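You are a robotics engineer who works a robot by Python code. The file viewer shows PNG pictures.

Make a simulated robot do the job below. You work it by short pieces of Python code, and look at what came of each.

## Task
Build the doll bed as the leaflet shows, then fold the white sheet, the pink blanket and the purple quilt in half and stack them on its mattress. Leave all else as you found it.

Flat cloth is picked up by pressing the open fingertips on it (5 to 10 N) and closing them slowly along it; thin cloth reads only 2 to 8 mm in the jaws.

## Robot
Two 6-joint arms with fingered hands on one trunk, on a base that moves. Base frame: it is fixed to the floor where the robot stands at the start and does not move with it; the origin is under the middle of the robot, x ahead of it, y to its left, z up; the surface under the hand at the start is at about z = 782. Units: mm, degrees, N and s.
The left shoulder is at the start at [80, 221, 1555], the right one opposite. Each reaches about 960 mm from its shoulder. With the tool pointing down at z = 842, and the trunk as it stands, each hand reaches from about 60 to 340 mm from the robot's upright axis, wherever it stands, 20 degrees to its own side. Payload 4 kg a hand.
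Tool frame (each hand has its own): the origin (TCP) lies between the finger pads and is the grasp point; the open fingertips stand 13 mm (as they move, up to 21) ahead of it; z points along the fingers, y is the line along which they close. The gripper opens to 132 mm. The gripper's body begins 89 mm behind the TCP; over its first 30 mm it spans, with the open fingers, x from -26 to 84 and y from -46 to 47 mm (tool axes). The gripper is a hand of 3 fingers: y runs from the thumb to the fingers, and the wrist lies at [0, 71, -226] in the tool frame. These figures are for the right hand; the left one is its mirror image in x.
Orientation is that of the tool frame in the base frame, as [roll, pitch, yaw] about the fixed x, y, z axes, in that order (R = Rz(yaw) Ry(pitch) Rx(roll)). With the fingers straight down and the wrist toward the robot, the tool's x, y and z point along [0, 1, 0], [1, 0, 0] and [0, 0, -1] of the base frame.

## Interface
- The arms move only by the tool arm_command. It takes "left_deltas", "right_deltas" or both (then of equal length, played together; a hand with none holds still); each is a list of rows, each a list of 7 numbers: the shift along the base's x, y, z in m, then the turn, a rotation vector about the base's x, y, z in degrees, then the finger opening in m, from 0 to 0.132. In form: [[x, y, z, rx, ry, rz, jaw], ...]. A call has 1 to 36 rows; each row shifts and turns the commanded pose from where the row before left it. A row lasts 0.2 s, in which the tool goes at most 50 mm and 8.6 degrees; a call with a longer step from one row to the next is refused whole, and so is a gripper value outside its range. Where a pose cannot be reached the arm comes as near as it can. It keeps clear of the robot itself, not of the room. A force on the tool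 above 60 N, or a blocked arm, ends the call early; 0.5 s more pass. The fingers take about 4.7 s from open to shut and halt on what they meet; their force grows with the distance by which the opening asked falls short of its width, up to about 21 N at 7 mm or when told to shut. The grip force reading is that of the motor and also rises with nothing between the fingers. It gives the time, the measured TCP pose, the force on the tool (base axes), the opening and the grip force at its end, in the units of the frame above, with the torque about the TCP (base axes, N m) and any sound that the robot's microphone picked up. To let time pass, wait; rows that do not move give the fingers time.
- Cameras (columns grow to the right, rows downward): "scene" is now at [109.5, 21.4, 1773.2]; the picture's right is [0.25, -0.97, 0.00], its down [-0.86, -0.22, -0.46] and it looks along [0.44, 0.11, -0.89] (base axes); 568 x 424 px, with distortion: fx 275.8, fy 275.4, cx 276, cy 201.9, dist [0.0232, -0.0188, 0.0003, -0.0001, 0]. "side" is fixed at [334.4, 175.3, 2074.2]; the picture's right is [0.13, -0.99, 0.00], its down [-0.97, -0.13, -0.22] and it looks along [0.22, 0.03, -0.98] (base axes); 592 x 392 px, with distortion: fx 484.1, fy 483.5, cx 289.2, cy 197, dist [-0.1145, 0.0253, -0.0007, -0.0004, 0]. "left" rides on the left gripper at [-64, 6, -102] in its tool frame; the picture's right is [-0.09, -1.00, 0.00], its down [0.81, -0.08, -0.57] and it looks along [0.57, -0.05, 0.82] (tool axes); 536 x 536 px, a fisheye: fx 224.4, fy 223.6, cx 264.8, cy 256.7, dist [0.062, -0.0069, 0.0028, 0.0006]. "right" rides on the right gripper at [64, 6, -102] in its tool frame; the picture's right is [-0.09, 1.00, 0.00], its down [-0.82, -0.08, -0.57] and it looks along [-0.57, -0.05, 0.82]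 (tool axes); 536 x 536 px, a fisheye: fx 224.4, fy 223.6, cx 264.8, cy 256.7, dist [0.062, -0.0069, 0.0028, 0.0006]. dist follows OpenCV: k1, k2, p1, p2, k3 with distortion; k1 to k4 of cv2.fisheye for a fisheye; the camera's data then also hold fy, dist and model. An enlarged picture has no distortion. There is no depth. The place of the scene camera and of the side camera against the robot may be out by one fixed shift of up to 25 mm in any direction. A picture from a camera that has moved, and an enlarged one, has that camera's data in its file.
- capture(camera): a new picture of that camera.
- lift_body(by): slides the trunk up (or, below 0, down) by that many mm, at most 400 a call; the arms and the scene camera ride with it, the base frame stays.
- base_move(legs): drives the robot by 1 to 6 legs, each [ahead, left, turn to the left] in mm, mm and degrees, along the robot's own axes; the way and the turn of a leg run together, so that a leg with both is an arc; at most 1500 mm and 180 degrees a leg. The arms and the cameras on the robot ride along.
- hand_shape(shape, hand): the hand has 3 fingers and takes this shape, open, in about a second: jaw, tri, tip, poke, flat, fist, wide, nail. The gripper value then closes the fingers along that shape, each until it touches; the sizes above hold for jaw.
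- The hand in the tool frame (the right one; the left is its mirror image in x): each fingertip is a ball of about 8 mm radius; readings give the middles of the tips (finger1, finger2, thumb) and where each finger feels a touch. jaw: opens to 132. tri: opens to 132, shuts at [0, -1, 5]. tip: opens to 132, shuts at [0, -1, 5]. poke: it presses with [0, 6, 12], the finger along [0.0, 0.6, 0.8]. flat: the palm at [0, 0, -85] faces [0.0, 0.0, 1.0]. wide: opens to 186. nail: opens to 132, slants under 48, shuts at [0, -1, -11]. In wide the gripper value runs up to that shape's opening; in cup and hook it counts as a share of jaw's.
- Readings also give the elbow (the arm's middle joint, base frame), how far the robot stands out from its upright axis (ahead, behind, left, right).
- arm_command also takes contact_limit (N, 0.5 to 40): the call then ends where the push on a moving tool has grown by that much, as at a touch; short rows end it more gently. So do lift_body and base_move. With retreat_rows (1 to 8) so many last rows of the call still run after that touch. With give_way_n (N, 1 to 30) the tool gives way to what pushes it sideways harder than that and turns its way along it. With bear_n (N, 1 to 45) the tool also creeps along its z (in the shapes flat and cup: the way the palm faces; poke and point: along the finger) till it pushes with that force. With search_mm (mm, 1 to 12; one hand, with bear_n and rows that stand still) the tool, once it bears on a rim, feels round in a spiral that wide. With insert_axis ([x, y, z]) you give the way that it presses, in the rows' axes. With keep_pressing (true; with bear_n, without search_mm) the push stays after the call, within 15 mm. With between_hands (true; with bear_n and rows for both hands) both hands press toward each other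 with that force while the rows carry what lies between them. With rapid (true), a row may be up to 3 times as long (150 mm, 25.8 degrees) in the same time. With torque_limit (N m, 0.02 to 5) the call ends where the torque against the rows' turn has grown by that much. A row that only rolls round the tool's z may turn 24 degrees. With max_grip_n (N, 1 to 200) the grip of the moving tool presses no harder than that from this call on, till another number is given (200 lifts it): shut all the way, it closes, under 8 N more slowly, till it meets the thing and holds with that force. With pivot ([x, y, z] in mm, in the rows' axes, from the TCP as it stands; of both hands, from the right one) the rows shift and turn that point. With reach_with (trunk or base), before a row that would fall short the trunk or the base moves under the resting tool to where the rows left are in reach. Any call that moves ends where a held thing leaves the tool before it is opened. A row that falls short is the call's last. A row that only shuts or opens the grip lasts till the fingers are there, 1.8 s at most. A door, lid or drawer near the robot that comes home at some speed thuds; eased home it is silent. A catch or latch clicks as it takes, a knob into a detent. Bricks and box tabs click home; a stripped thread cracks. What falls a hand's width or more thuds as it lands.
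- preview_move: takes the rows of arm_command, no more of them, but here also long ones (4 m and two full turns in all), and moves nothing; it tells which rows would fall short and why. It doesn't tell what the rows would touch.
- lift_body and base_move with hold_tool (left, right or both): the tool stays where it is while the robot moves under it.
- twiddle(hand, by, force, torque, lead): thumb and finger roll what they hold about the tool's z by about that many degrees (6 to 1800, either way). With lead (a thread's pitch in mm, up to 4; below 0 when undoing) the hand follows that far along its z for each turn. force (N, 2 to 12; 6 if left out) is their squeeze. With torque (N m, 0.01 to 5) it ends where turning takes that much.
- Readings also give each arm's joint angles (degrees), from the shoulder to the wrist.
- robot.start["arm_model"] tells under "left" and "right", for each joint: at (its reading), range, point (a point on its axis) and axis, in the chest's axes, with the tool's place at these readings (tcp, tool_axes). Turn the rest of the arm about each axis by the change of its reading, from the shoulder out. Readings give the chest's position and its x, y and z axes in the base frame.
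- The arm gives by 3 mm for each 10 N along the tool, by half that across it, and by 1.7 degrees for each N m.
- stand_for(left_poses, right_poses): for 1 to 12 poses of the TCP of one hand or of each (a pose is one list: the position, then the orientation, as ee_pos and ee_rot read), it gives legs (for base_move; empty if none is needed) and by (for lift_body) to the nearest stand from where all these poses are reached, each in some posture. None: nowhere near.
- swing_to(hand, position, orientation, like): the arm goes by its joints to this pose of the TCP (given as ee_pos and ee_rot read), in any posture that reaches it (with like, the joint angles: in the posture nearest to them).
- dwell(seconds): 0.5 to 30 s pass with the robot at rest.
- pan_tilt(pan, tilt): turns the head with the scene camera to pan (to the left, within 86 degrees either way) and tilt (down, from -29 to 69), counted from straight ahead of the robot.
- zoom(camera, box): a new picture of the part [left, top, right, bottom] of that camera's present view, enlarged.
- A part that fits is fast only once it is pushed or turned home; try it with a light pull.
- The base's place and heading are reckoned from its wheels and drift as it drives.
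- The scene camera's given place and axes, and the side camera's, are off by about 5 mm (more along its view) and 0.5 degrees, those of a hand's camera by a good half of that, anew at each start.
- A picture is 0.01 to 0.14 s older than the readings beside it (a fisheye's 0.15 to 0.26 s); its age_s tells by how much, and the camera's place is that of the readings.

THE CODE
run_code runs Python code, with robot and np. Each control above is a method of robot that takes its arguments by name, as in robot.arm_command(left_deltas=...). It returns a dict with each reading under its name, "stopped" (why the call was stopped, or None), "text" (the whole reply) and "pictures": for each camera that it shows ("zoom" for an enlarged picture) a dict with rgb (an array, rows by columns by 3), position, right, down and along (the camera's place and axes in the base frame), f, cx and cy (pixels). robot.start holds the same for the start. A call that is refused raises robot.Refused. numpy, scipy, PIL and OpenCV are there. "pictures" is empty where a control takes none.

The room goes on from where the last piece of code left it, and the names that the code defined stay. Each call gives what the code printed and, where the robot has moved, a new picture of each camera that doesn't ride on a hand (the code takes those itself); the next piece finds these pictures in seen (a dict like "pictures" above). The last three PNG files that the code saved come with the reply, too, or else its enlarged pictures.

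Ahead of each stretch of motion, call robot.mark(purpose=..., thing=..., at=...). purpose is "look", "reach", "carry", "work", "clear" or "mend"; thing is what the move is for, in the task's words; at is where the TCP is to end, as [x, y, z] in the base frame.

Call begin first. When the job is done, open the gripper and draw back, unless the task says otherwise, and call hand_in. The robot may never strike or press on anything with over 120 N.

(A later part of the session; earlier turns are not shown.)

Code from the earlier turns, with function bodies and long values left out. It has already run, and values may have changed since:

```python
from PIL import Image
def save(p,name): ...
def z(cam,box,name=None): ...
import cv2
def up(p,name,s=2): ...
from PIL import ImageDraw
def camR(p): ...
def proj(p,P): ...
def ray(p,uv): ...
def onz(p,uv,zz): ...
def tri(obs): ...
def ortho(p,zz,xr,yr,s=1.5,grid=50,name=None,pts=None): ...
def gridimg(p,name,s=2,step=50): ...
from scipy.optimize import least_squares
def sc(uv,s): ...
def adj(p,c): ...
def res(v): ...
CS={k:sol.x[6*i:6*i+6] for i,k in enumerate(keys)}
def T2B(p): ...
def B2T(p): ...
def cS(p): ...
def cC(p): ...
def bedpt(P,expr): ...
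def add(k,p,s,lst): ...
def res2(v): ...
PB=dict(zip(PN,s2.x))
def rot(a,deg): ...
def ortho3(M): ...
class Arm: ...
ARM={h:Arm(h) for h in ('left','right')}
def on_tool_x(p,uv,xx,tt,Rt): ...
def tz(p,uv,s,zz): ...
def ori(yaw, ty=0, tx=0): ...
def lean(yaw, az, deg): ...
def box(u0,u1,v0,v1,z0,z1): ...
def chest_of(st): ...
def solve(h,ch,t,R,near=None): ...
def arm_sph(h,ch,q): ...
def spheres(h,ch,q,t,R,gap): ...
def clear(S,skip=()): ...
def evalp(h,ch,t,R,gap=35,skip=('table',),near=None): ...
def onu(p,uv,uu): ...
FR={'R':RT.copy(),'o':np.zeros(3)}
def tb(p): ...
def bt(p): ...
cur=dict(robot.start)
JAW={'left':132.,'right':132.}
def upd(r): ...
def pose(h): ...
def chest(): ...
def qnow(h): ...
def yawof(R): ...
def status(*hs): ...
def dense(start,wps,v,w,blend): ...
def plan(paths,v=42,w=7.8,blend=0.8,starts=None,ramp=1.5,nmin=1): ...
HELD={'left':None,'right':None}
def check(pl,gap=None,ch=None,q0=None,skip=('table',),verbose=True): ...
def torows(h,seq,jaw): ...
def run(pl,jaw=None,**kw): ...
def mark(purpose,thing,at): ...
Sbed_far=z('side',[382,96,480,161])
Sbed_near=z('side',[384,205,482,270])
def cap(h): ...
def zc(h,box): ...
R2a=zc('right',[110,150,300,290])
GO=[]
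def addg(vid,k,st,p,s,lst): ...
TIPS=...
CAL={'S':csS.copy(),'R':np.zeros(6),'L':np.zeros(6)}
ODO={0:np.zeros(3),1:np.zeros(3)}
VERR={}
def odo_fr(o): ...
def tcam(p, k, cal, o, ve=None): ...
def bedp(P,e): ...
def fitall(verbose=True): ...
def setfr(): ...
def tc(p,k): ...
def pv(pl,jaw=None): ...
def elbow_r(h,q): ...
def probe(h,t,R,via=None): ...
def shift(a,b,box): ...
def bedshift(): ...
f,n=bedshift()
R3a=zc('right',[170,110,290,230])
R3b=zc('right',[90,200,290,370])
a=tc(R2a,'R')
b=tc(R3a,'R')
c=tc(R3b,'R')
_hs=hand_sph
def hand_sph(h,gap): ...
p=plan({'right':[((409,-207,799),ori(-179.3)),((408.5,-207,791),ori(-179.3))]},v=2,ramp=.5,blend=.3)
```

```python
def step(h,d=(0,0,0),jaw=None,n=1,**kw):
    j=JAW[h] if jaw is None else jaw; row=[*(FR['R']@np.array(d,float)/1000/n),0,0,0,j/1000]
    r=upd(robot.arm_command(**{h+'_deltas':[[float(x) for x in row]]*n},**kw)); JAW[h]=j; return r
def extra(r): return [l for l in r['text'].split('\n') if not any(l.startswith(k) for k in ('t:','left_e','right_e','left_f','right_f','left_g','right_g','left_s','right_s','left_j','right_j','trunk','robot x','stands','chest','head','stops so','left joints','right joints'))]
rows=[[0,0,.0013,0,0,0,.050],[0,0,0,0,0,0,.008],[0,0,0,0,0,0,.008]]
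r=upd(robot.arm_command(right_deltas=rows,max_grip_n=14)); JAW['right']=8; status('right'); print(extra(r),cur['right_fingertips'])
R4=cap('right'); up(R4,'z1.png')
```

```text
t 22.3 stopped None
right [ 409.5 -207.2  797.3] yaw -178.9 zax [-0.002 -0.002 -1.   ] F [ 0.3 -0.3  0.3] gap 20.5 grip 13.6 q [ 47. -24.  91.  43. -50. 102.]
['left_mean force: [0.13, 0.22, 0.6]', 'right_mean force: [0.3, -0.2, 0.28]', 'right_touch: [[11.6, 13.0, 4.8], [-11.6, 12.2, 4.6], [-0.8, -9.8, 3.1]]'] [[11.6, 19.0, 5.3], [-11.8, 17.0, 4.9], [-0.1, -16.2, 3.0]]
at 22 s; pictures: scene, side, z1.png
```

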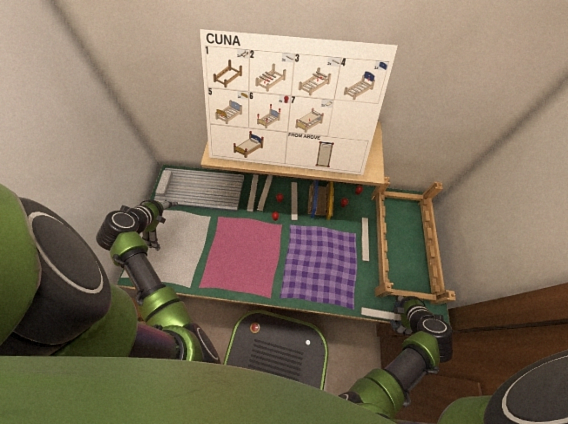

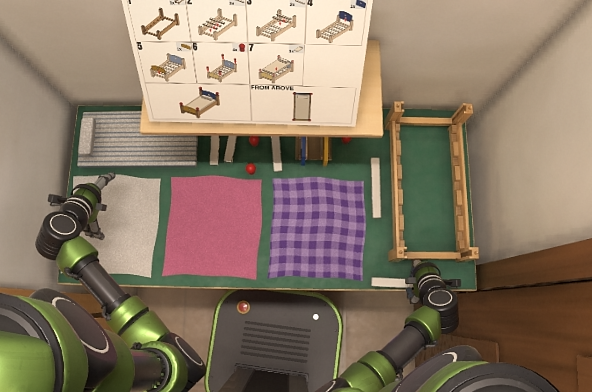

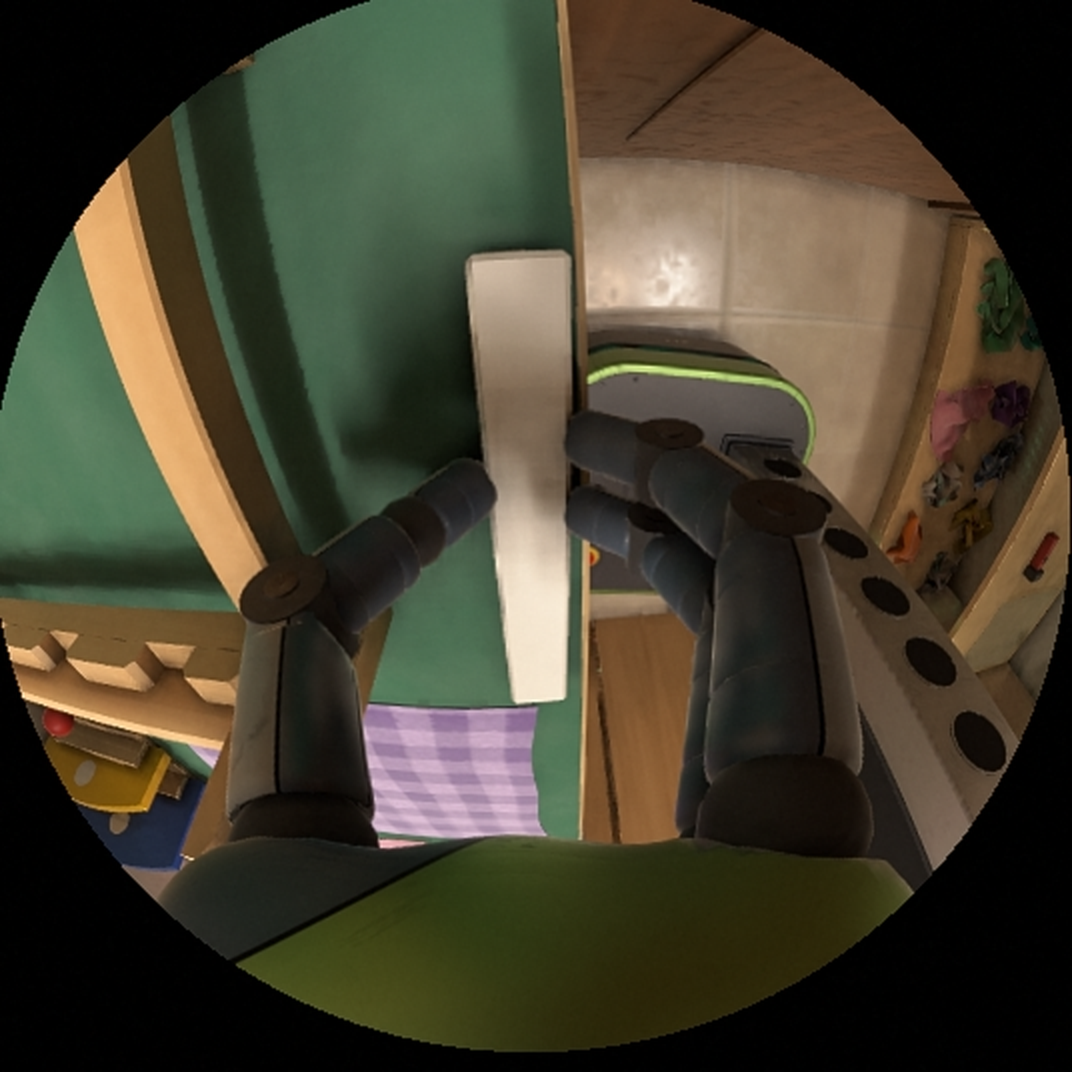

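```python
def toolcam(p,k):
    tt,Rt=p['tool']; q=adj(p,np.r_[Rt@CAL[k][:3],Rt@CAL[k][3:]]); q['position']=Rt.T@(q['position']-tt)
    for a in ('right','down','along'): q[a]=Rt.T@q[a]
    return q
def sample(p,P):
    uv=proj(p,P).astype(np.float32); return cv2.remap(p['rgb'],uv[...,0],uv[...,1],cv2.INTER_CUBIC)
def slat_in_hand(p,zt=3.5,name=None):
    q=toolcam(p,'R'); s=5; xs=np.arange(-150,150,1/s); ys=np.arange(-30,30,1/s)
    G=np.stack([*np.meshgrid(xs,ys),np.full((len(ys),len(xs)),zt)],-1); im=sample(q,G)
    if name:
        I=Image.fromarray(im); d=ImageDraw.Draw(I,'RGBA')
        for x in range(-150,150,10): d.line([((x+150)*s,0),((x+150)*s,12)],fill=(255,255,0,255)); d.text(((x+150)*s,12),str(x),fill=(255,255,0,255))
        for y in (-11.5,0,11.5): d.line([(0,(y+30)*s),(1500,(y+30)*s)],fill=(0,255,255,90))
        I.save(name)
    f=im.astype(float); m=((f[...,2]>0.62*f[...,0])&(f[...,0]>f[...,1])&(f[...,1]>f[...,2])&(f[...,0]>85)).astype('uint8')
    m=cv2.morphologyEx(m,cv2.MORPH_OPEN,np.ones((9,9),'uint8')); n,lab=cv2.connectedComponents(m); m=lab==lab[150,750+100]
    cols=np.where(m.sum(0)>50)[0]; x0,x1=xs[cols[0]],xs[cols[-1]]
    cc=[c for c in cols[25:-25] if not -50<xs[c]<28]; lo=np.array([ys[np.where(m[:,c])[0][0]] for c in cc]); hi=np.array([ys[np.where(m[:,c])[0][-1]] for c in cc])
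    k=np.polyfit(xs[cc],(lo+hi)/2,1); xc=(x0+x1)/2
    print('ends',round(x0,1),round(x1,1),'len',round(x1-x0,1),'width',np.median(hi-lo).round(1),'centre',round(xc,1),np.polyval(k,xc).round(1),'angle',np.degrees(k[0]).round(2))
    return xc,np.polyval(k,xc),np.degrees(k[0]),x0,x1
a=zc('right',[130,110,400,380]); SH=slat_in_hand(a,name='z1.png')
```

```text
ends -112.8 60.4 len 173.2 width 23.2 centre -26.2 -1.0 angle 3.16
at 22 s; pictures: z1.png
```

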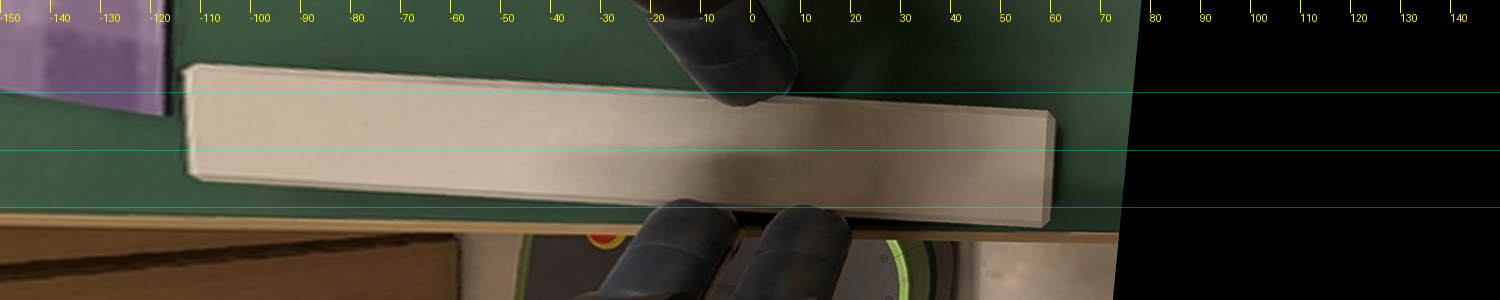

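```python
PB['zt']; BD=np.array([1.0,0.1,0])   # frame's shift since the model pictures
def slat_target(k,SH,zz):
    c=bedp(PB,((k-3)*PB['pitch'],0,0))+BD; R=ori(-180+SH[2]+PB['yaw']); t=c-R@np.array([SH[0],SH[1],0]); t[2]=zz; return t,R
def slat_sph(SH): return np.array([[SH[0]+x,SH[1]+y+x*np.radians(SH[2]),7.5,6] for x in np.linspace(-80,80,11) for y in (-6,6)],float)
SH=(-25.5,-1.0,3.16); HELD['right']=slat_sph(SH)
t,R=slat_target(1,SH,872); t0,R0_=pose('right')
p=plan({'right':[(t0+[0,-4,20],R0_),((420,-240,880),R0_),((445,-262,918),R),((t[0]-8,t[1],915),R),(t,R)]},v=36); check(p)
if pv(p):
    mark('carry','first slat',slat_target(1,SH,841)[0]); run(p); status('right')
    a=zc('right',[100,90,420,410]); up(a,'z2.png'); SH=slat_in_hand(a,zt=2,name='z1.png'); R5=a
```

```text
right 9 rows; joint margin (1, 0, 1) arm (66.2, 'rdoor13', 7) hand (11.5, 'crossN26', 0) held (3.1, 'pNL0', 4) dq 6 q end [ 36.  -8.  92.  33. -58. 122.]
  arm to arm (156, 1, 5, 4)
right hand would fall short: row 2 (row 2: the arm would meet the robot's body; short by 5.0 mm and 0.0 degrees; another posture of the arm reaches the last pose; with reach_with the robot looks for a place from which the rows are in reach)
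right fingertips at the last pose, as now bent (base frame): [[545.0, -223.0, 867.0], [543.0, -199.0, 867.0], [579.0, -205.0, 869.0]]
at 22 s; pictures: scene, side
```

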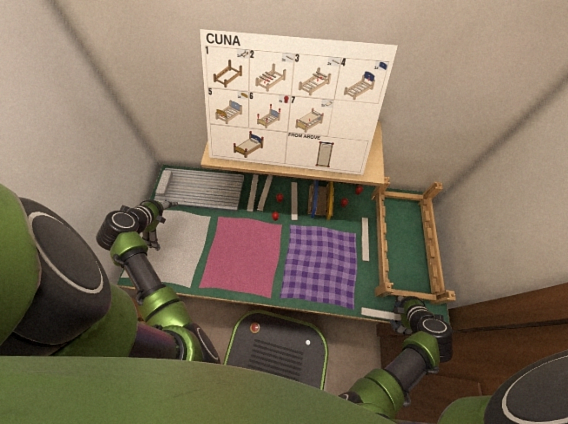

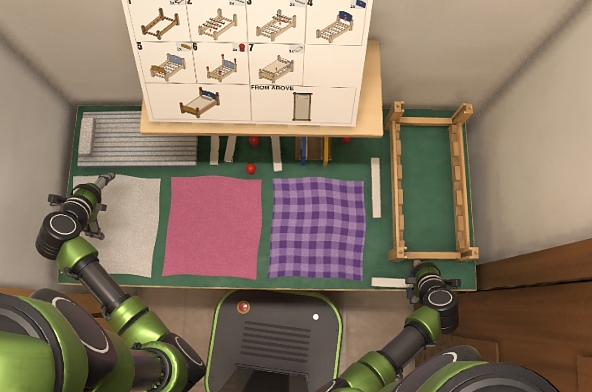

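```python
p=plan({'right':[(t0+[1,-14,15],R0_),((420,-252,875),R0_),((442,-268,925),R),((t[0]-5,t[1],922),R),(t,R)]},v=36); check(p)
if pv(p):
    mark('carry','first slat',slat_target(1,SH,841)[0]); run(p); status('right')
    a=zc('right',[100,90,420,410]); up(a,'z2.png'); SH=slat_in_hand(a,zt=2,name='z1.png'); R5=a
```

```text
right 10 rows; joint margin (2, 0, 1) arm (66.1, 'rdoor13', 7) hand (9.3, 'crossN26', 0) held (10.3, 'railL0', 9) dq 6 q end [ 36.  -8.  92.  33. -58. 122.]
  arm to arm (160, 1, 5, 4)
["right joints allow a turn about the tool's z of: [30.0, -100.0]", 'stops so far: 1']
t 24.8 stopped None
right [ 530.7 -275.6  871.6] yaw -177.0 zax [ 0.001  0.005 -1.   ] F [ 0.2  0.2 -0.2] gap 19.8 grip 14.1 q [ 37.  -8.  92.  34. -59. 122.]
ends -108.4 60.8 len 169.2 width 23.0 centre -23.8 -1.4 angle 3.06
at 25 s; pictures: scene, side, z2.png, z1.png
```

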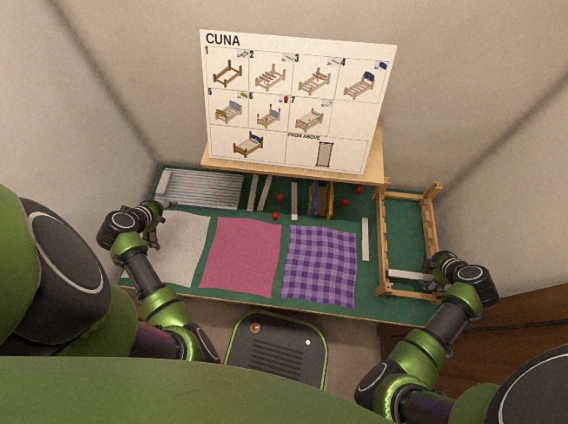

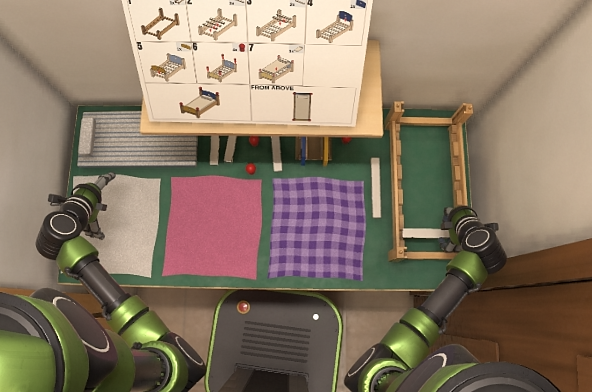

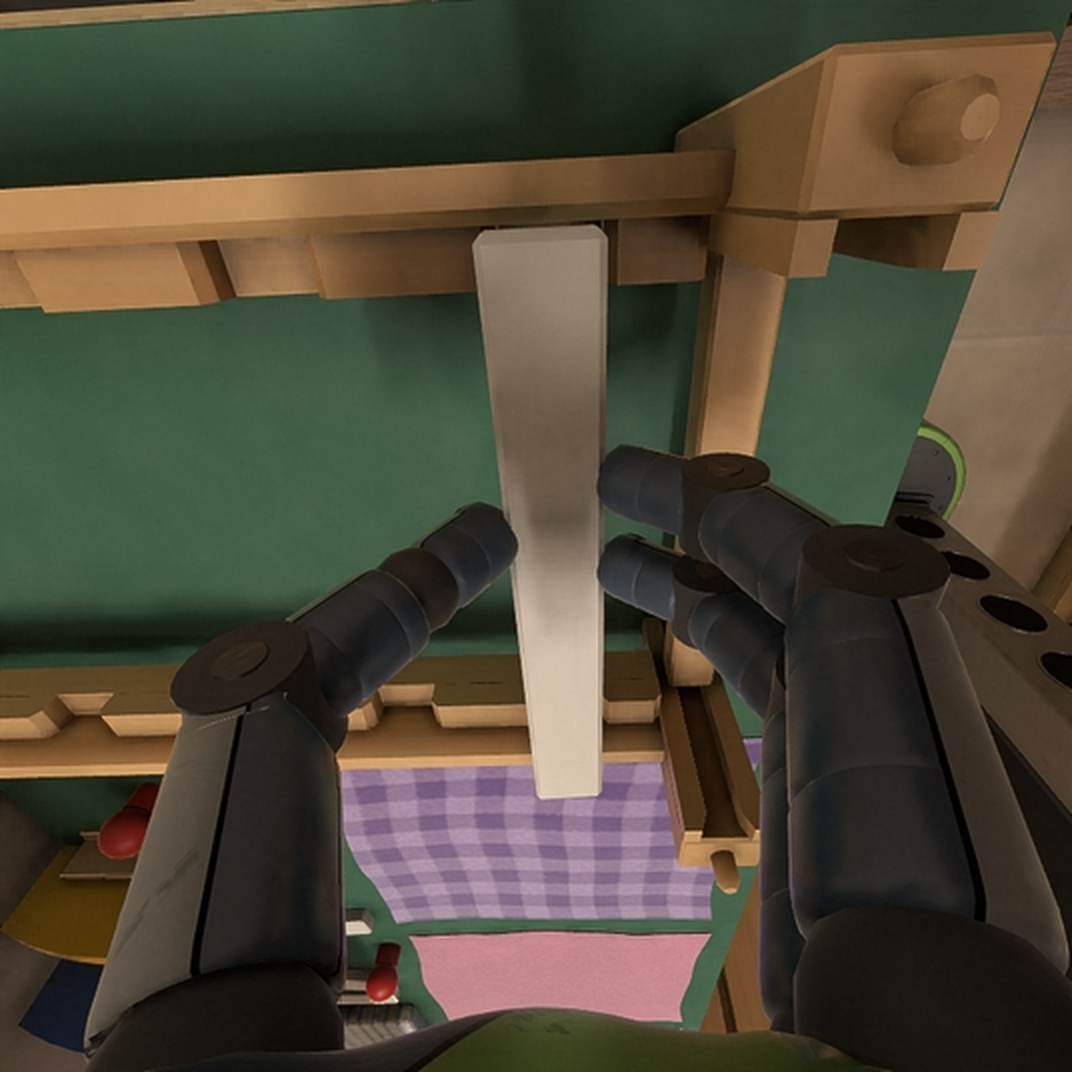

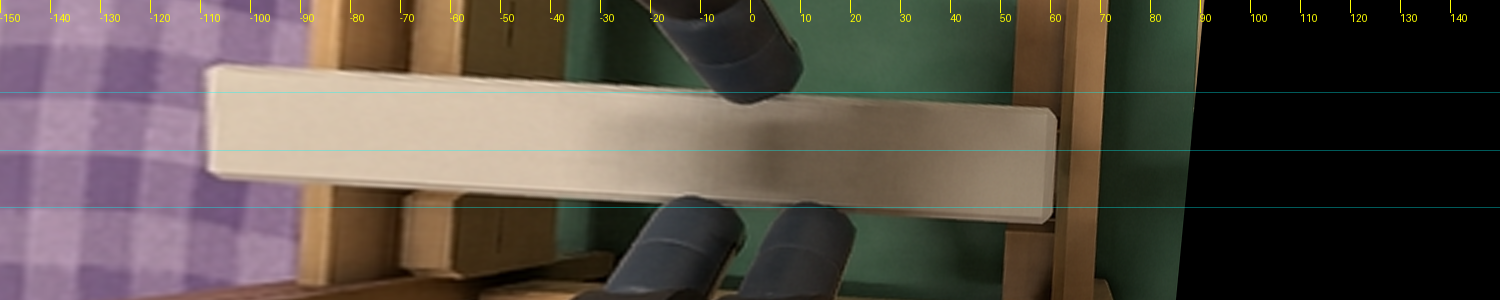

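```python
def bed_edges(P):
    E=[]; Lp,Wp,pa=P['Lp'],P['Wp'],P['pa']
    for s in (1,-1):
        for e,H in ((-1,P['Hf']),(1,P['Hh'])):
            a=e*Lp
            for t in (1,-1):
                c=[(a+t*pa,s*P['Wc'],H),(a+t*P['gt'],s*P['Wc'],H),(a+t*P['gt'],s*P['Wg'],H),(a+t*pa,s*P['Wg'],H)]
                E+=[(c[i],c[(i+1)%4]) for i in range(4)]
            E+=[((a+3*np.cos(x),s*Wp+3*np.sin(x),H+P['hp']),(a+3*np.cos(x+.785),s*Wp+3*np.sin(x+.785),H+P['hp'])) for x in np.arange(8)*.785]
        for k in range(-3,3):
            a0=max(k*P['pitch']+P['nt'],-170); a1=min((k+1)*P['pitch']-P['nt'],170)
            c=[(a0,s*P['Wl'],P['Hb']),(a1,s*P['Wl'],P['Hb']),(a1,s*P['Wb'],P['Hb']),(a0,s*P['Wb'],P['Hb'])]; E+=[(c[i],c[(i+1)%4]) for i in range(4)]
        for w in (P['Wr'],P['Wro']): E.append(((-Lp+pa,s*w,P['Hr']),(Lp-pa,s*w,P['Hr'])))
    return E
def overlay(p,k,P,name,s=2,lines=(),bed=True):
    q=tc(p,k); im=Image.fromarray(p['rgb']); im=im.resize((im.width*s,im.height*s),Image.LANCZOS); d=ImageDraw.Draw(im,'RGBA')
    L=[(bedp(P,a),bedp(P,b),(0,255,255,160)) for a,b in (bed_edges(P) if bed else [])]+[(np.array(a,float),np.array(b,float),(255,0,255,200)) for a,b in lines]
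    for a,b,c in L:
        X=np.linspace(a,b,8)
        if ((X-q['position'])@q['along']).min()<5: continue
        uv=(proj(q,X)+.5)*s-.5; d.line([tuple(x) for x in uv],fill=c)
    im.save(name)
def localfit(p,k,s,lst,P=None,free=('u0','v0','yaw','zt')):
    P=dict(P or PB); q=tc(p,k)
    def f(x):
        Q=dict(P); Q.update(zip(free,x)); return np.concatenate([proj(q,bedp(Q,e))-sc(uv,s) for e,uv in lst])
    so=least_squares(f,[P[n] for n in free],loss='soft_l1'); P.update(zip(free,so.x)); print({n:round(float(P[n]),2) for n in free},np.round(so.fun,1).tolist()); return P
l5=[('-Lp,-Wp,Hf+hp',(980,117)),('-Lp+pa,-Wc,Hf',(789,277)),('-Lp+gt,-Wc,Hf',(827,275)),('-Lp-gt,-Wc,Hf',(942,270)),('-Lp-pa,-Wc,Hf',(975,268)),('-2*pitch-nt,-Wl,Hb',(618,285)),('-pitch-nt,-Wl,Hb',(323,298)),('-pitch+nt,-Wl,Hb',(199,305)),('-nt,-Wl,Hb',(43,312)),('-pitch+nb,-Wl,Hl',(234,297)),('-Lp,Wp,Hf+hp',(731,888)),('-pitch-nb,Wl,Hl',(433,683)),('-pitch-nt,Wl,Hb',(437,707)),('-nb,Wl,Hl',(113,693)),('nb,Wl,Hl',(58,695))]
PL=localfit(R5,'R',2,l5); overlay(R5,'R',PL,'z1.png')
```

```text
{'u0': 667.37, 'v0': -250.12, 'yaw': -0.02, 'zt': 780.86} [-0.3, -0.6, -1.1, 0.3, -0.9, 0.4, 0.5, 0.1, 3.5, 0.2, -1.0, -0.1, 1.0, 0.2, -0.2, -0.4, -0.2, -0.2, 0.4, -0.3, -0.6, 2.2, 0.3, 1.6, -0.7, 0.1, 79.0, -1.3, 77.9, -1.5]
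at 25 s; pictures: z1.png
```

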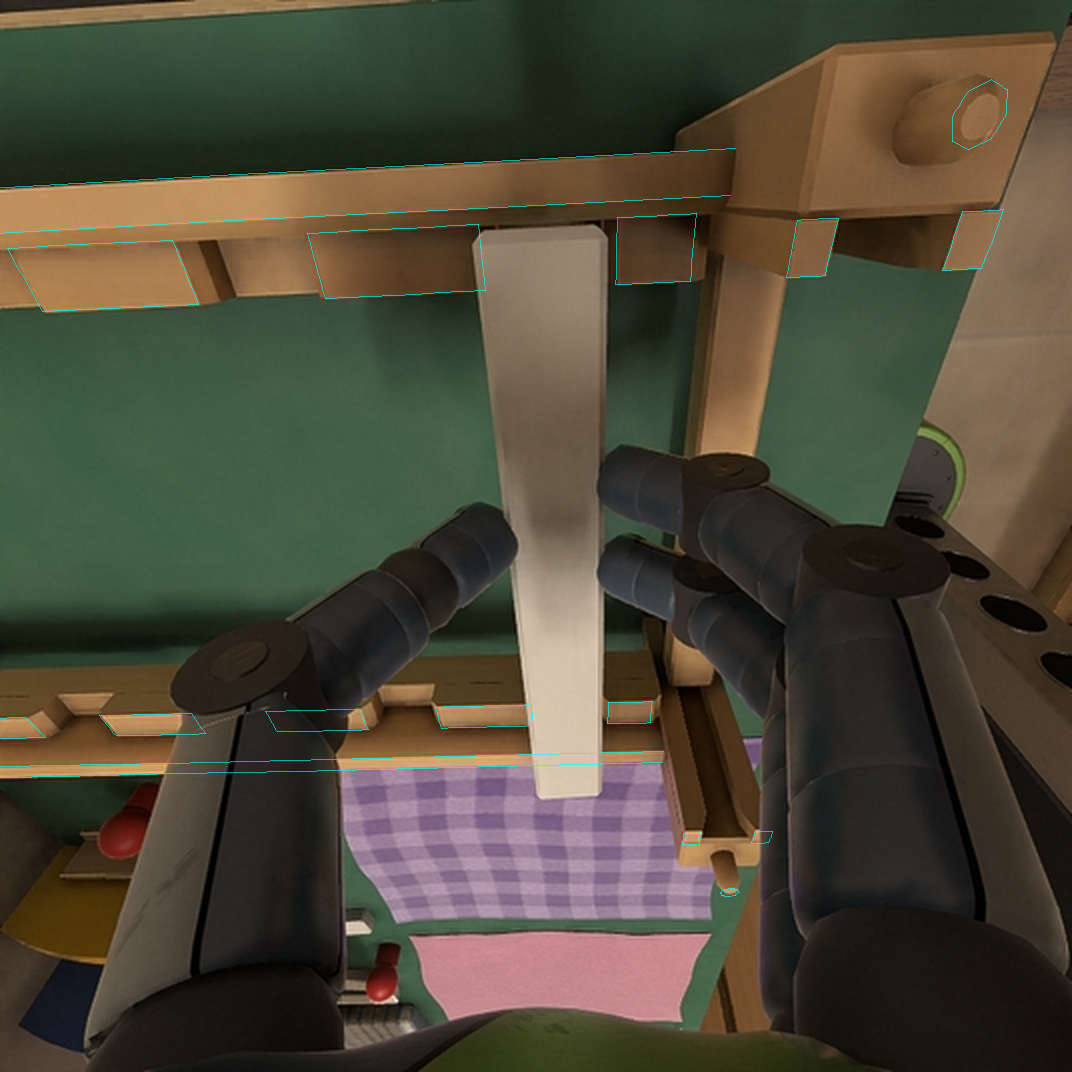

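```python
def bedshift(show=False):
    f=z('side',[382,96,480,161]); n=z('side',[384,205,482,270]); A=[];b=[]; out={}
    for nm,ref,im,bx,e in [('FL',Sbed_far,f,(65,35,140,115),'Lp,Wp,Hh'),('FR',Sbed_far,f,(478,40,555,120),'Lp,-Wp,Hh'),('NL',Sbed_near,n,(68,245,145,328),'-Lp,Wp,Hf'),('NR',Sbed_near,n,(502,250,580,332),'-Lp,-Wp,Hf')]:
        d,v=shift(ref,im,bx); q=tc(ref,'S'); X=bedp(PB,e); m=(onz(q,proj(q,X)+d,X[2])-X)[:2]; out[nm]=(m.round(2).tolist(),v)
        if v>.85:
            r_=X[:2]-[PB['u0'],PB['v0']]; A+=[[1,0,-r_[1]*np.pi/180],[0,1,r_[0]*np.pi/180]]; b+=list(m)
    s=np.linalg.lstsq(np.array(A),np.array(b),rcond=None)[0] if len(b)>=4 else None
    print('bed shift',None if s is None else s.round(2),out); return s
BS=bedshift()
BSH={}
def shifted(P,s):
    Q=dict(P); Q['u0']+=s[0]; Q['v0']+=s[1]; Q['yaw']+=s[2]; return Q
import inspect
def fitall(verbose=True):
    pn=list(PB); vids=sorted({g[0] for g in GO if g[1]!='S'}); sts=[s for s in ODO if s!=0]
    x0=np.r_[[PB[k] for k in pn],CAL['S'],CAL['R'],CAL['L'],np.concatenate([ODO[s] for s in sts]),np.concatenate([VERR.get(v,np.zeros(6)) for v in vids])]
    def unpack(x):
        i=len(pn); P=dict(zip(pn,x[:i])); cal={'S':x[i:i+6],'R':x[i+6:i+12],'L':x[i+12:i+18]}; i+=18
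        od={0:np.zeros(3)}
        for s in sts: od[s]=x[i:i+3]; i+=3
        return P,cal,od,{v:x[i+6*j:i+6*j+6] for j,v in enumerate(vids)}
    code={g[4]:compile(g[4],'e','eval') for g in GO}; groups={}
    for i,g in enumerate(GO): groups.setdefault(id(g[3]),[]).append(i)
    UV=np.array([g[5] for g in GO])
    def f(x):
        P,cal,od,ve=unpack(x); E=np.zeros((len(GO),2))
        for ii in groups.values():
            vid,k,st,p=GO[ii[0]][:4]; Q=shifted(P,BSH.get(vid,(0,0,0)))
            E[ii]=proj(tcam(p,k,cal[k],od[st],ve.get(vid)),np.array([bedp(Q,eval(code[GO[i][4]],{},Q)) for i in ii]))-UV[ii]
        r=list(E.ravel()/.6)
        for k,p,tip,uv in TIPS:
            tt,Rt=p['tool']; r+=list((proj(adj(p,np.r_[Rt@cal[k][:3],Rt@cal[k][3:]]),tt+Rt@tip)-uv)/3)
        r+=list((cal['S']-CS['S'])/[8,8,8,.2,.2,.2])+[(P['zt']-784.3)/.6]
        for k in 'RL': r+=list(cal[k]/[2,2,2,.25,.25,.25])
        for s in sts: r+=list(od[s]/[15,15,1.5])
        for v in vids: r+=list(ve[v]/[.5,.5,.5,.08,.08,.08])
        return np.array(r)
    s=least_squares(f,x0,loss='soft_l1',x_scale='jac'); P,cal,od,ve=unpack(s.x)
    PB.update(P); CAL.update(cal); ODO.update(od); VERR.update(ve); rr=f(s.x)
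    if verbose:
        print({k:round(float(v),2) for k,v in PB.items()}); print({k:v.round(2).tolist() for k,v in CAL.items()},{k:v.round(2).tolist() for k,v in ODO.items()}); print({k:v.round(2).tolist() for k,v in VERR.items()})
        e=rr[:2*len(GO)].reshape(-1,2)*.6; print('rms',np.sqrt((e**2).mean()).round(2),[(GO[i][0],GO[i][4],e[i].round(1).tolist()) for i in range(len(GO)) if np.abs(e[i]).max()>1.5]); print('tips',(rr[2*len(GO):2*len(GO)+2*len(TIPS)]*3).round(1))
l5=[x for x in l5[:-2] if x[0]!='-Lp-pa,-Wc,Hf']+[('pitch-nb,Wl,Hl',(113,693)),('pitch+nb,Wl,Hl',(58,695))]
addg('r5','R',1,R5,2,l5); BSH['r5']=BS
fitall(); setfr(); PL=localfit(R5,'R',2,l5); SH=slat_in_hand(R5,zt=2); status('right')
```

```text
bed shift [ 2.06 -0.22 -0.11] {'FL': ([2.28, -0.58], 0.96), 'FR': ([1.91, -0.6], 0.98), 'NL': ([2.18, 0.17], 0.98), 'NR': ([8.21, -5.73], 0.12)}
{'u0': 665.84, 'v0': -248.62, 'yaw': 0.07, 'zt': 784.34, 'Lp': 187.32, 'Wp': 95.52, 'Hf': 104.68, 'Hh': 135.1, 'hp': 10.76, 'pa': 14.15, 'Wc': 78.99, 'Wr': 88.95, 'Wro': 96.2, 'Hr': 67.19, 'Hl': 44.56, 'Hb': 55.68, 'Wl': 72.93, 'pitch': 68.49, 'nt': 15.21, 'nb': 12.18, 'Hc': 42.85, 'ca': 8.76, 'Wb': 85.87, 'gt': 8.5, 'gb': 5.93, 'ch': 5.73, 'Wg': 86.09}
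{'S': [-4.38, -15.31, 2.66, -0.02, -0.05, 0.05], 'R': [1.02, 0.88, -1.08, 0.11, 0.05, 0.13], 'L': [0.0, 0.0, 0.0, -0.0, -0.0, -0.0]} {0: [0.0, 0.0, 0.0], 1: [2.16, -0.13, 0.03]}
{'r0': [0.02, -0.01, -0.36, 0.06, 0.01, -0.01], 'r2': [-0.36, -0.08, -0.26, -0.03, -0.0, 0.03], 'r5': [0.36, 0.08, 1.9, 0.16, 0.0, -0.04]}
rms 0.51 [('S', 'Lp-ca,-Wc,Hc', [1.8, 0.1]), ('r0', '-Lp+pa,Wro,Hr', [-1.7, 0.7]), ('r0', '-pitch+nt,-Wl,Hb', [1.6, 0.4]), ('r0', '-nb,-Wl,Hl', [-1.5, -0.3])]
tips [ 3.5 -2.5 -0.7 -0.3 -1.9  2.6]
{'u0': 667.42, 'v0': -249.19, 'yaw': -0.05, 'zt': 782.19} [-0.3, -0.3, -0.6, 0.0, -0.3, 0.1, 0.6, -0.2, -0.7, -0.3, 1.5, 0.2, 0.3, -0.3, 0.5, -0.1, 0.9, -0.3, -0.3, 1.4, 0.7, 1.2, -0.3, -0.2, -0.3, 0.6, -0.9, 0.4]
ends -109.4 61.2 len 170.6 width 23.2 centre -24.1 -1.6 angle 3.1
t 24.8 stopped None
right [ 531.4 -273.9  871.6] yaw -177.0 zax [ 0.001  0.005 -1.   ] F [ 0.2  0.2 -0.2] gap 19.8 grip 14.1 q [ 37.  -8.  92.  34. -59. 122.]
at 25 s; pictures: 090_zoom.png, 091_zoom.png
```

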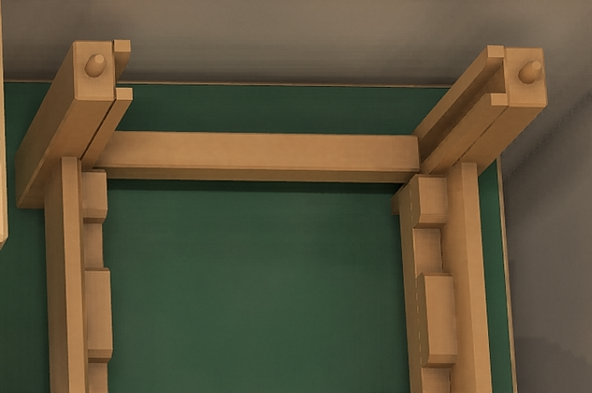

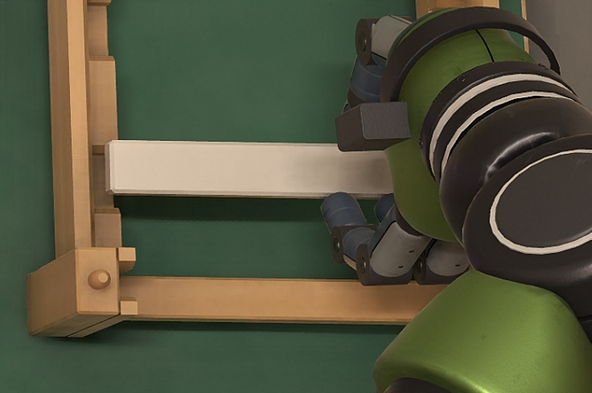

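```python
def slat_target(k,SH,zz,P):
    c=bedp(P,((k-3)*P['pitch'],0,0)); R=ori(-180+SH[2]+P['yaw']); t=c-R@np.array([SH[0],SH[1],0]); t[2]=zz; return t,R
SH=(-23.6,-1.5,3.1)
t,R=slat_target(1,SH,866,PL); print(t)
p=plan({'right':[(t,R),((t[0],t[1],835),R)]},v=4.5,ramp=.5,blend=.3)
run(p,contact_limit=3); status('right')
a=zc('right',[100,90,420,410]); up(a,'z1.png')
b=z('side',[384,205,482,270]); up(b,'z2.png')
```

```text
[ 530.20733748 -272.72281919  866.        ]
["right joints allow a turn about the tool's z of: [30.0, -310.0]", 'stops so far: 1', "stopped in row 9 (right hand): the force on the tool changed by as much as was asked; the commanded pose now lies on the row's line, as far along as the tool got"]
t 27.3 stopped stopped in row 9 (right hand): the force on the tool changed by as much as was asked; the commanded pose now lies on the row's line, as far along as the tool got
right [ 530.6 -272.9  841.3] yaw -177.0 zax [ 0.002 -0.003 -1.   ] F [0.  0.  0.1] gap 19.8 grip 14.6 q [ 37.  -8.  86.  35. -54. 119.]
at 27 s; pictures: scene, side, z1.png, z2.png
```

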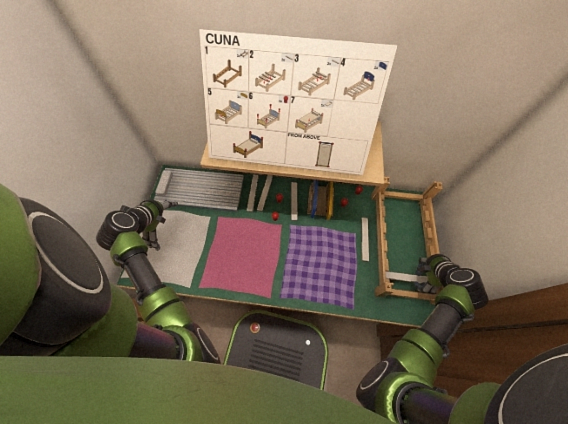

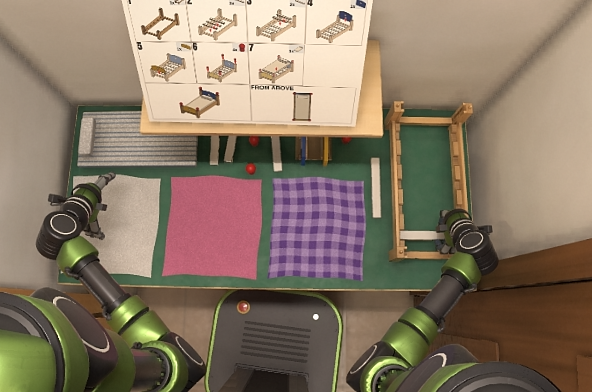

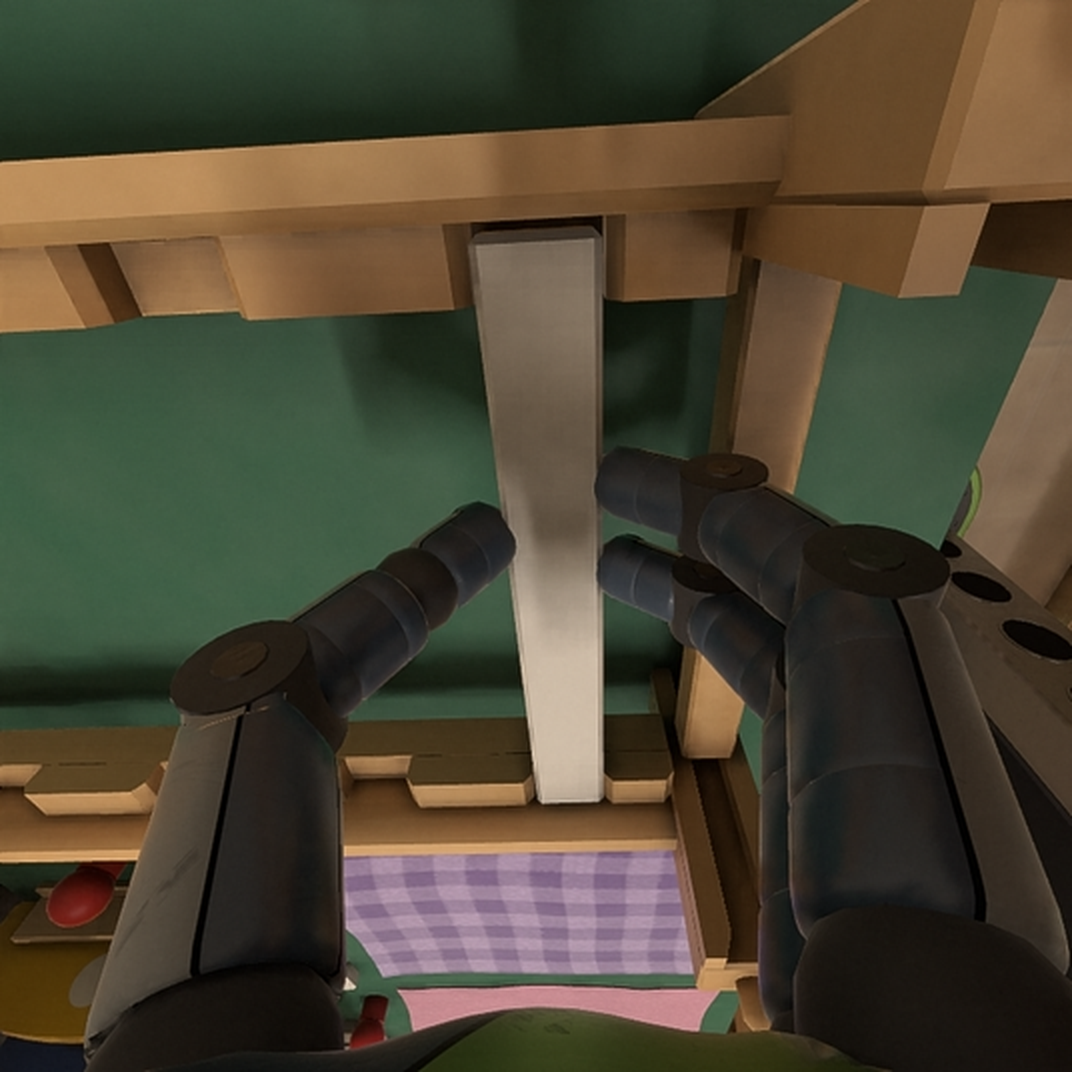

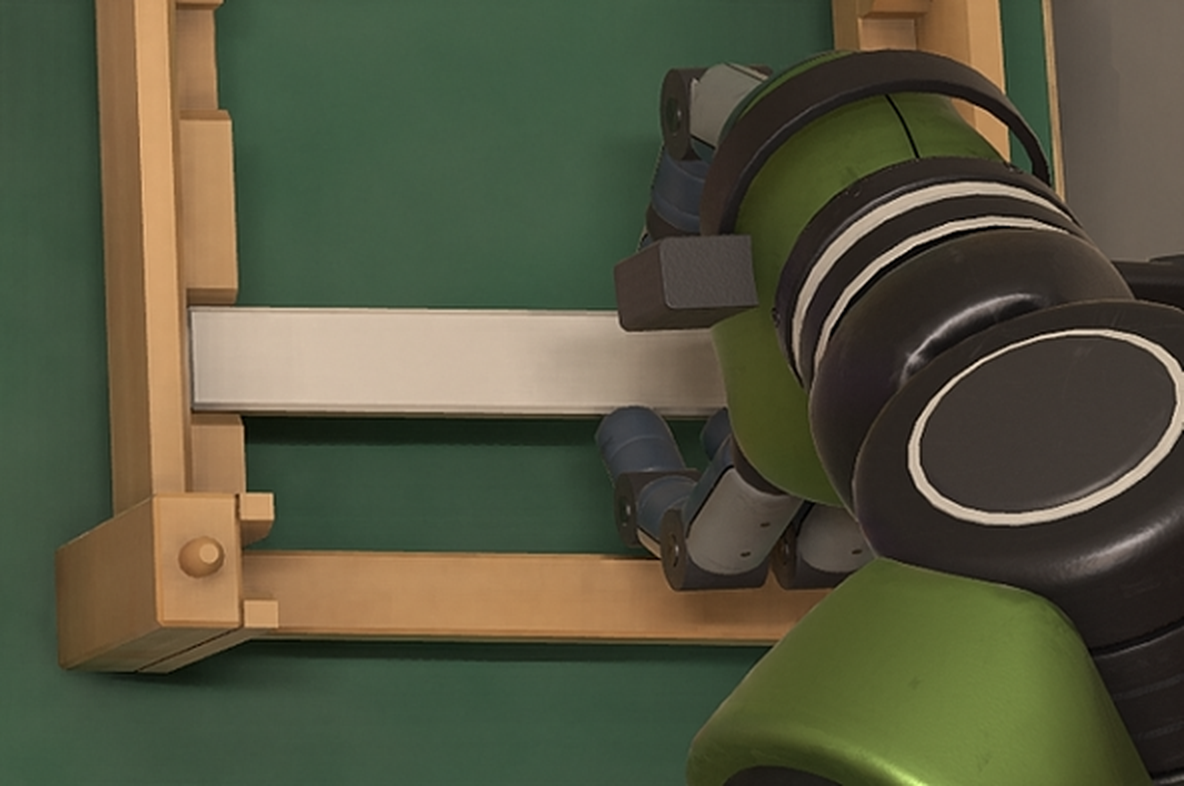

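```python
_hs2=hand_sph
def hand_sph(h,gap):
    return np.vstack([_hs2(h,gap),[[-38 if h=='right' else 38,0,-128,14]]])
HELD['right']=None
c0,Rc0=chest()
KP={'sA':((716,-80,797),ori(-90),105),'sA2':((716,-88,880),ori(-76),22),'n2':((599,-296,900),ori(-180),22),'n5':((804,-250,841),ori(-180),36),
'sC':((785,161,815),ori(-84),36),'sD':((795,284,815),ori(-96),36),'sE':((790,331,815),ori(-90),36),
'blue':((845,85,866),lean(-90,180,35),30),'blueIn':((855,-282,1005),lean(-180,90,35),10),'blueDn':((855,-282,905),lean(-180,90,35),20),'yelIn':((480,-282,950),lean(-180,90,20),10),'yelDn':((480,-282,878),lean(-180,90,20),10),
'k1':((712,227,825),lean(-90,180,20),40),'k2':((796,221,825),lean(-90,180,20),40),'k4':((868,-92,812),lean(-90,180,40),40),
'FR':((855,-345,947),lean(-150,120,20),40),'FL':((855,-154,947),lean(-150,-90,0),40),'NR':((480,-345,917),lean(-150,120,20),40),'NL':((480,-154,917),lean(-110,-90,20),40)}
for zz in (1549,1450,1400,1360):
    print(zz); ch=(np.array([c0[0],c0[1],zz]),Rc0)
    for n,(t,R,g) in KP.items():
        e=evalp('right',ch,t,R,g)
        print('  ',n,None if e is None else (e[0].round(0).tolist(),round(e[1]),e[2],e[3]))
```

```text
1549
   sA None
   sA2 ([4.0, 25.0, 51.0, 36.0, -94.0, 62.0], 21, (28.9, 'shelf11'), (39.2, 'shelf8'))
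   n2 ([31.0, 1.0, 88.0, 28.0, -58.0, 133.0], 26, (60.7, 'rdoor13'), (46.0, 'rwall6'))
   n5 None
   sC None
   sD None
   sE None
   blue ([-15.0, 26.0, 38.0, 59.0, -42.0, 48.0], 36, (6.6, 'shelf11'), (10.0, 'blue11'))
   blueIn ([3.0, 31.0, 56.0, -29.0, -42.0, 171.0], 1, (38.9, 'shelf12'), (1.8, 'back27'))
   blueDn None
   yelIn ([32.0, -23.0, 115.0, 15.0, -50.0, 129.0], 3, (138.0, 'rdoor13'), (54.1, 'pNR11'))
   yelDn ([32.0, -21.0, 101.0, 18.0, -39.0, 124.0], 5, (138.8, 'rdoor13'), (26.2, 'pNR11'))
   k1 ([-35.0, 20.0, 46.0, 45.0, -39.0, 81.0], 44, (53.3, 'shelf12'), (77.6, 'blue15'))
   k2 None
   k4 None
   FR ([19.0, 39.0, 37.0, 34.0, -42.0, 98.0], 35, (61.6, 'rwall13'), (8.3, 'pFR17'))
   FL ([6.0, 36.0, 44.0, 33.0, -54.0, 124.0], 42, (67.6, 'shelf11'), (3.6, 'back27'))
   NR ([52.0, -13.0, 101.0, 42.0, -73.0, 77.0], 13, (35.6, 'rdoor13'), (8.9, 'pNR17'))
   NL ([39.0, -7.0, 93.0, 53.0, -113.0, 77.0], 2, (55.5, 'rdoor13'), (1.0, 'pNL17'))
1450
   sA ([4.0, 20.0, 61.0, 39.0, -90.0, 76.0], 25, (70.1, 'shelf12'), (1.9, 'railL14'))
   sA2 ([4.0, 21.0, 74.0, 38.0, -110.0, 74.0], 5, (31.4, 'shelf12'), (39.2, 'shelf8'))
   n2 ([31.0, 1.0, 104.0, 24.0, -73.0, 141.0], 26, (60.0, 'rdoor13'), (46.0, 'rwall6'))
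   n5 ([14.0, 27.0, 58.0, 17.0, -48.0, 152.0], 20, (118.9, 'shelf10'), (10.7, 'crossF23'))
   sC ([-22.0, 42.0, 27.0, 43.0, -69.0, 83.0], 25, (1.8, 'shelf9'), (8.5, 'blue21'))
   sD None
   sE None
   blue ([-15.0, 18.0, 68.0, 43.0, -56.0, 70.0], 44, (18.1, 'shelf12'), (10.0, 'blue11'))
   blueIn ([3.0, 31.0, 73.0, -23.0, -57.0, 162.0], 10, (31.3, 'shelf10'), (1.8, 'back27'))
   blueDn ([3.0, 31.0, 55.0, -29.0, -42.0, 171.0], 1, (29.5, 'shelf10'), (0.2, 'back27'))
   yelIn ([32.0, -22.0, 131.0, 12.0, -67.0, 134.0], 4, (137.2, 'rdoor13'), (54.1, 'pNR11'))
   yelDn ([32.0, -23.0, 119.0, 14.0, -54.0, 130.0], 3, (137.7, 'rdoor13'), (26.2, 'pNR11'))
   k1 ([-35.0, 13.0, 74.0, 33.0, -55.0, 99.0], 39, (57.6, 'shelf12'), (77.6, 'blue15'))
   k2 ([-30.0, 27.0, 53.0, 38.0, -52.0, 89.0], 51, (30.7, 'shelf11'), (68.9, 'blue15'))
   k4 ([5.0, 25.0, 47.0, 58.0, -59.0, 37.0], 45, (80.2, 'railL13'), (-8.1, 'pFL15'))
   FR ([19.0, 34.0, 62.0, 26.0, -60.0, 111.0], 55, (59.2, 'rwall13'), (8.3, 'pFR17'))
   FL ([6.0, 33.0, 65.0, 28.0, -70.0, 134.0], 38, (54.8, 'shelf9'), (3.6, 'back27'))
   NR ([52.0, -12.0, 118.0, 40.0, -86.0, 88.0], 13, (32.9, 'rdoor13'), (8.9, 'pNR17'))
   NL ([39.0, -8.0, 110.0, 61.0, -122.0, 92.0], -7, (53.9, 'rdoor13'), (1.0, 'pNL17'))
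1400
   sA ([4.0, 18.0, 72.0, 39.0, -97.0, 82.0], 18, (69.8, 'shelf12'), (1.9, 'railL14'))
   sA2 ([4.0, 22.0, 81.0, 40.0, -116.0, 79.0], -1, (31.5, 'shelf12'), (39.2, 'shelf8'))
   n2 ([31.0, 2.0, 111.0, 24.0, -80.0, 145.0], 27, (59.7, 'rdoor13'), (46.0, 'rwall6'))
   n5 ([14.0, 26.0, 69.0, 15.0, -57.0, 155.0], 17, (94.8, 'pNL6'), (10.7, 'crossF23'))
   sC ([-22.0, 36.0, 47.0, 40.0, -79.0, 92.0], 36, (27.3, 'shelf11'), (8.5, 'blue21'))
   sD ([-33.0, 52.0, 16.0, 43.0, -53.0, 100.0], 14, (-2.9, 'shelf9'), (34.0, 'back6'))
   sE None
   blue ([-15.0, 18.0, 78.0, 40.0, -62.0, 77.0], 43, (18.9, 'shelf12'), (10.0, 'blue11'))
   blueIn ([3.0, 32.0, 79.0, -21.0, -64.0, 158.0], 14, (27.9, 'shelf10'), (1.8, 'back27'))
   blueDn ([3.0, 30.0, 65.0, -25.0, -50.0, 166.0], 6, (34.1, 'shelf11'), (0.2, 'back27'))
   yelIn ([32.0, -19.0, 137.0, 11.0, -76.0, 136.0], 7, (136.9, 'rdoor13'), (54.1, 'pNR11'))
   yelDn ([32.0, -22.0, 127.0, 13.0, -63.0, 133.0], 3, (137.4, 'rdoor13'), (26.2, 'pNR11'))
   k1 ([-35.0, 12.0, 83.0, 30.0, -63.0, 104.0], 38, (58.9, 'shelf12'), (77.6, 'blue15'))
   k2 ([-30.0, 25.0, 65.0, 34.0, -60.0, 96.0], 51, (33.9, 'shelf12'), (68.9, 'blue15'))
   k4 ([5.0, 21.0, 62.0, 53.0, -65.0, 47.0], 47, (67.4, 'pNL7'), (-8.1, 'pFL15'))
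   FR ([19.0, 35.0, 69.0, 24.0, -67.0, 115.0], 48, (58.7, 'rwall13'), (8.3, 'pFR17'))
   FL ([6.0, 34.0, 72.0, 27.0, -76.0, 138.0], 34, (53.4, 'shelf9'), (3.6, 'back27'))
   NR ([52.0, -11.0, 125.0, 40.0, -92.0, 93.0], 15, (31.6, 'rdoor13'), (8.9, 'pNR17'))
   NL ([39.0, -7.0, 117.0, 66.0, -126.0, 102.0], -11, (53.3, 'rdoor13'), (1.0, 'pNL17'))
1360
   sA ([4.0, 18.0, 79.0, 40.0, -102.0, 87.0], 13, (49.5, 'pNL7'), (1.9, 'railL14'))
   sA2 ([4.0, 23.0, 86.0, 42.0, -120.0, 84.0], -5, (31.6, 'shelf12'), (39.2, 'shelf8'))
   n2 ([31.0, 4.0, 115.0, 23.0, -87.0, 148.0], 24, (59.6, 'rdoor13'), (46.0, 'rwall6'))
   n5 ([14.0, 26.0, 75.0, 15.0, -64.0, 157.0], 15, (61.8, 'pNL6'), (10.7, 'crossF23'))
   sC ([-22.0, 34.0, 57.0, 40.0, -85.0, 98.0], 30, (29.1, 'shelf12'), (8.5, 'blue21'))
   sD ([-33.0, 44.0, 39.0, 37.0, -65.0, 111.0], 37, (27.3, 'shelf11'), (34.0, 'back6'))
   sE None
   blue ([-15.0, 18.0, 84.0, 38.0, -67.0, 82.0], 43, (19.5, 'shelf12'), (10.0, 'blue11'))
   blueIn ([3.0, 34.0, 82.0, -21.0, -69.0, 156.0], 16, (26.8, 'shelf10'), (1.8, 'back27'))
   blueDn ([3.0, 30.0, 71.0, -23.0, -56.0, 162.0], 10, (35.5, 'shelf12'), (0.2, 'back27'))
   yelIn ([32.0, -16.0, 142.0, 11.0, -84.0, 137.0], 5, (136.7, 'rdoor13'), (54.1, 'pNR11'))
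   yelDn ([32.0, -21.0, 133.0, 12.0, -70.0, 134.0], 5, (137.1, 'rdoor13'), (26.2, 'pNR11'))
   k1 ([-35.0, 13.0, 89.0, 29.0, -68.0, 108.0], 38, (59.8, 'shelf12'), (77.6, 'blue15'))
   k2 ([-30.0, 25.0, 72.0, 32.0, -66.0, 101.0], 49, (34.5, 'shelf12'), (68.9, 'blue15'))
   k4 ([5.0, 20.0, 70.0, 51.0, -70.0, 54.0], 45, (38.9, 'pNL7'), (-8.1, 'pFL15'))
   FR ([19.0, 36.0, 74.0, 24.0, -72.0, 117.0], 43, (58.3, 'rwall13'), (8.3, 'pFR17'))
   FL ([6.0, 36.0, 76.0, 26.0, -82.0, 140.0], 32, (53.1, 'shelf9'), (3.6, 'back27'))
   NR ([52.0, -8.0, 130.0, 40.0, -98.0, 98.0], 17, (30.6, 'rdoor13'), (8.9, 'pNR17'))
   NL ([39.0, -5.0, 122.0, 71.0, -129.0, 110.0], -14, (52.8, 'rdoor13'), (1.0, 'pNL17'))
at 27 s; pictures: none, as the robot has not moved
```

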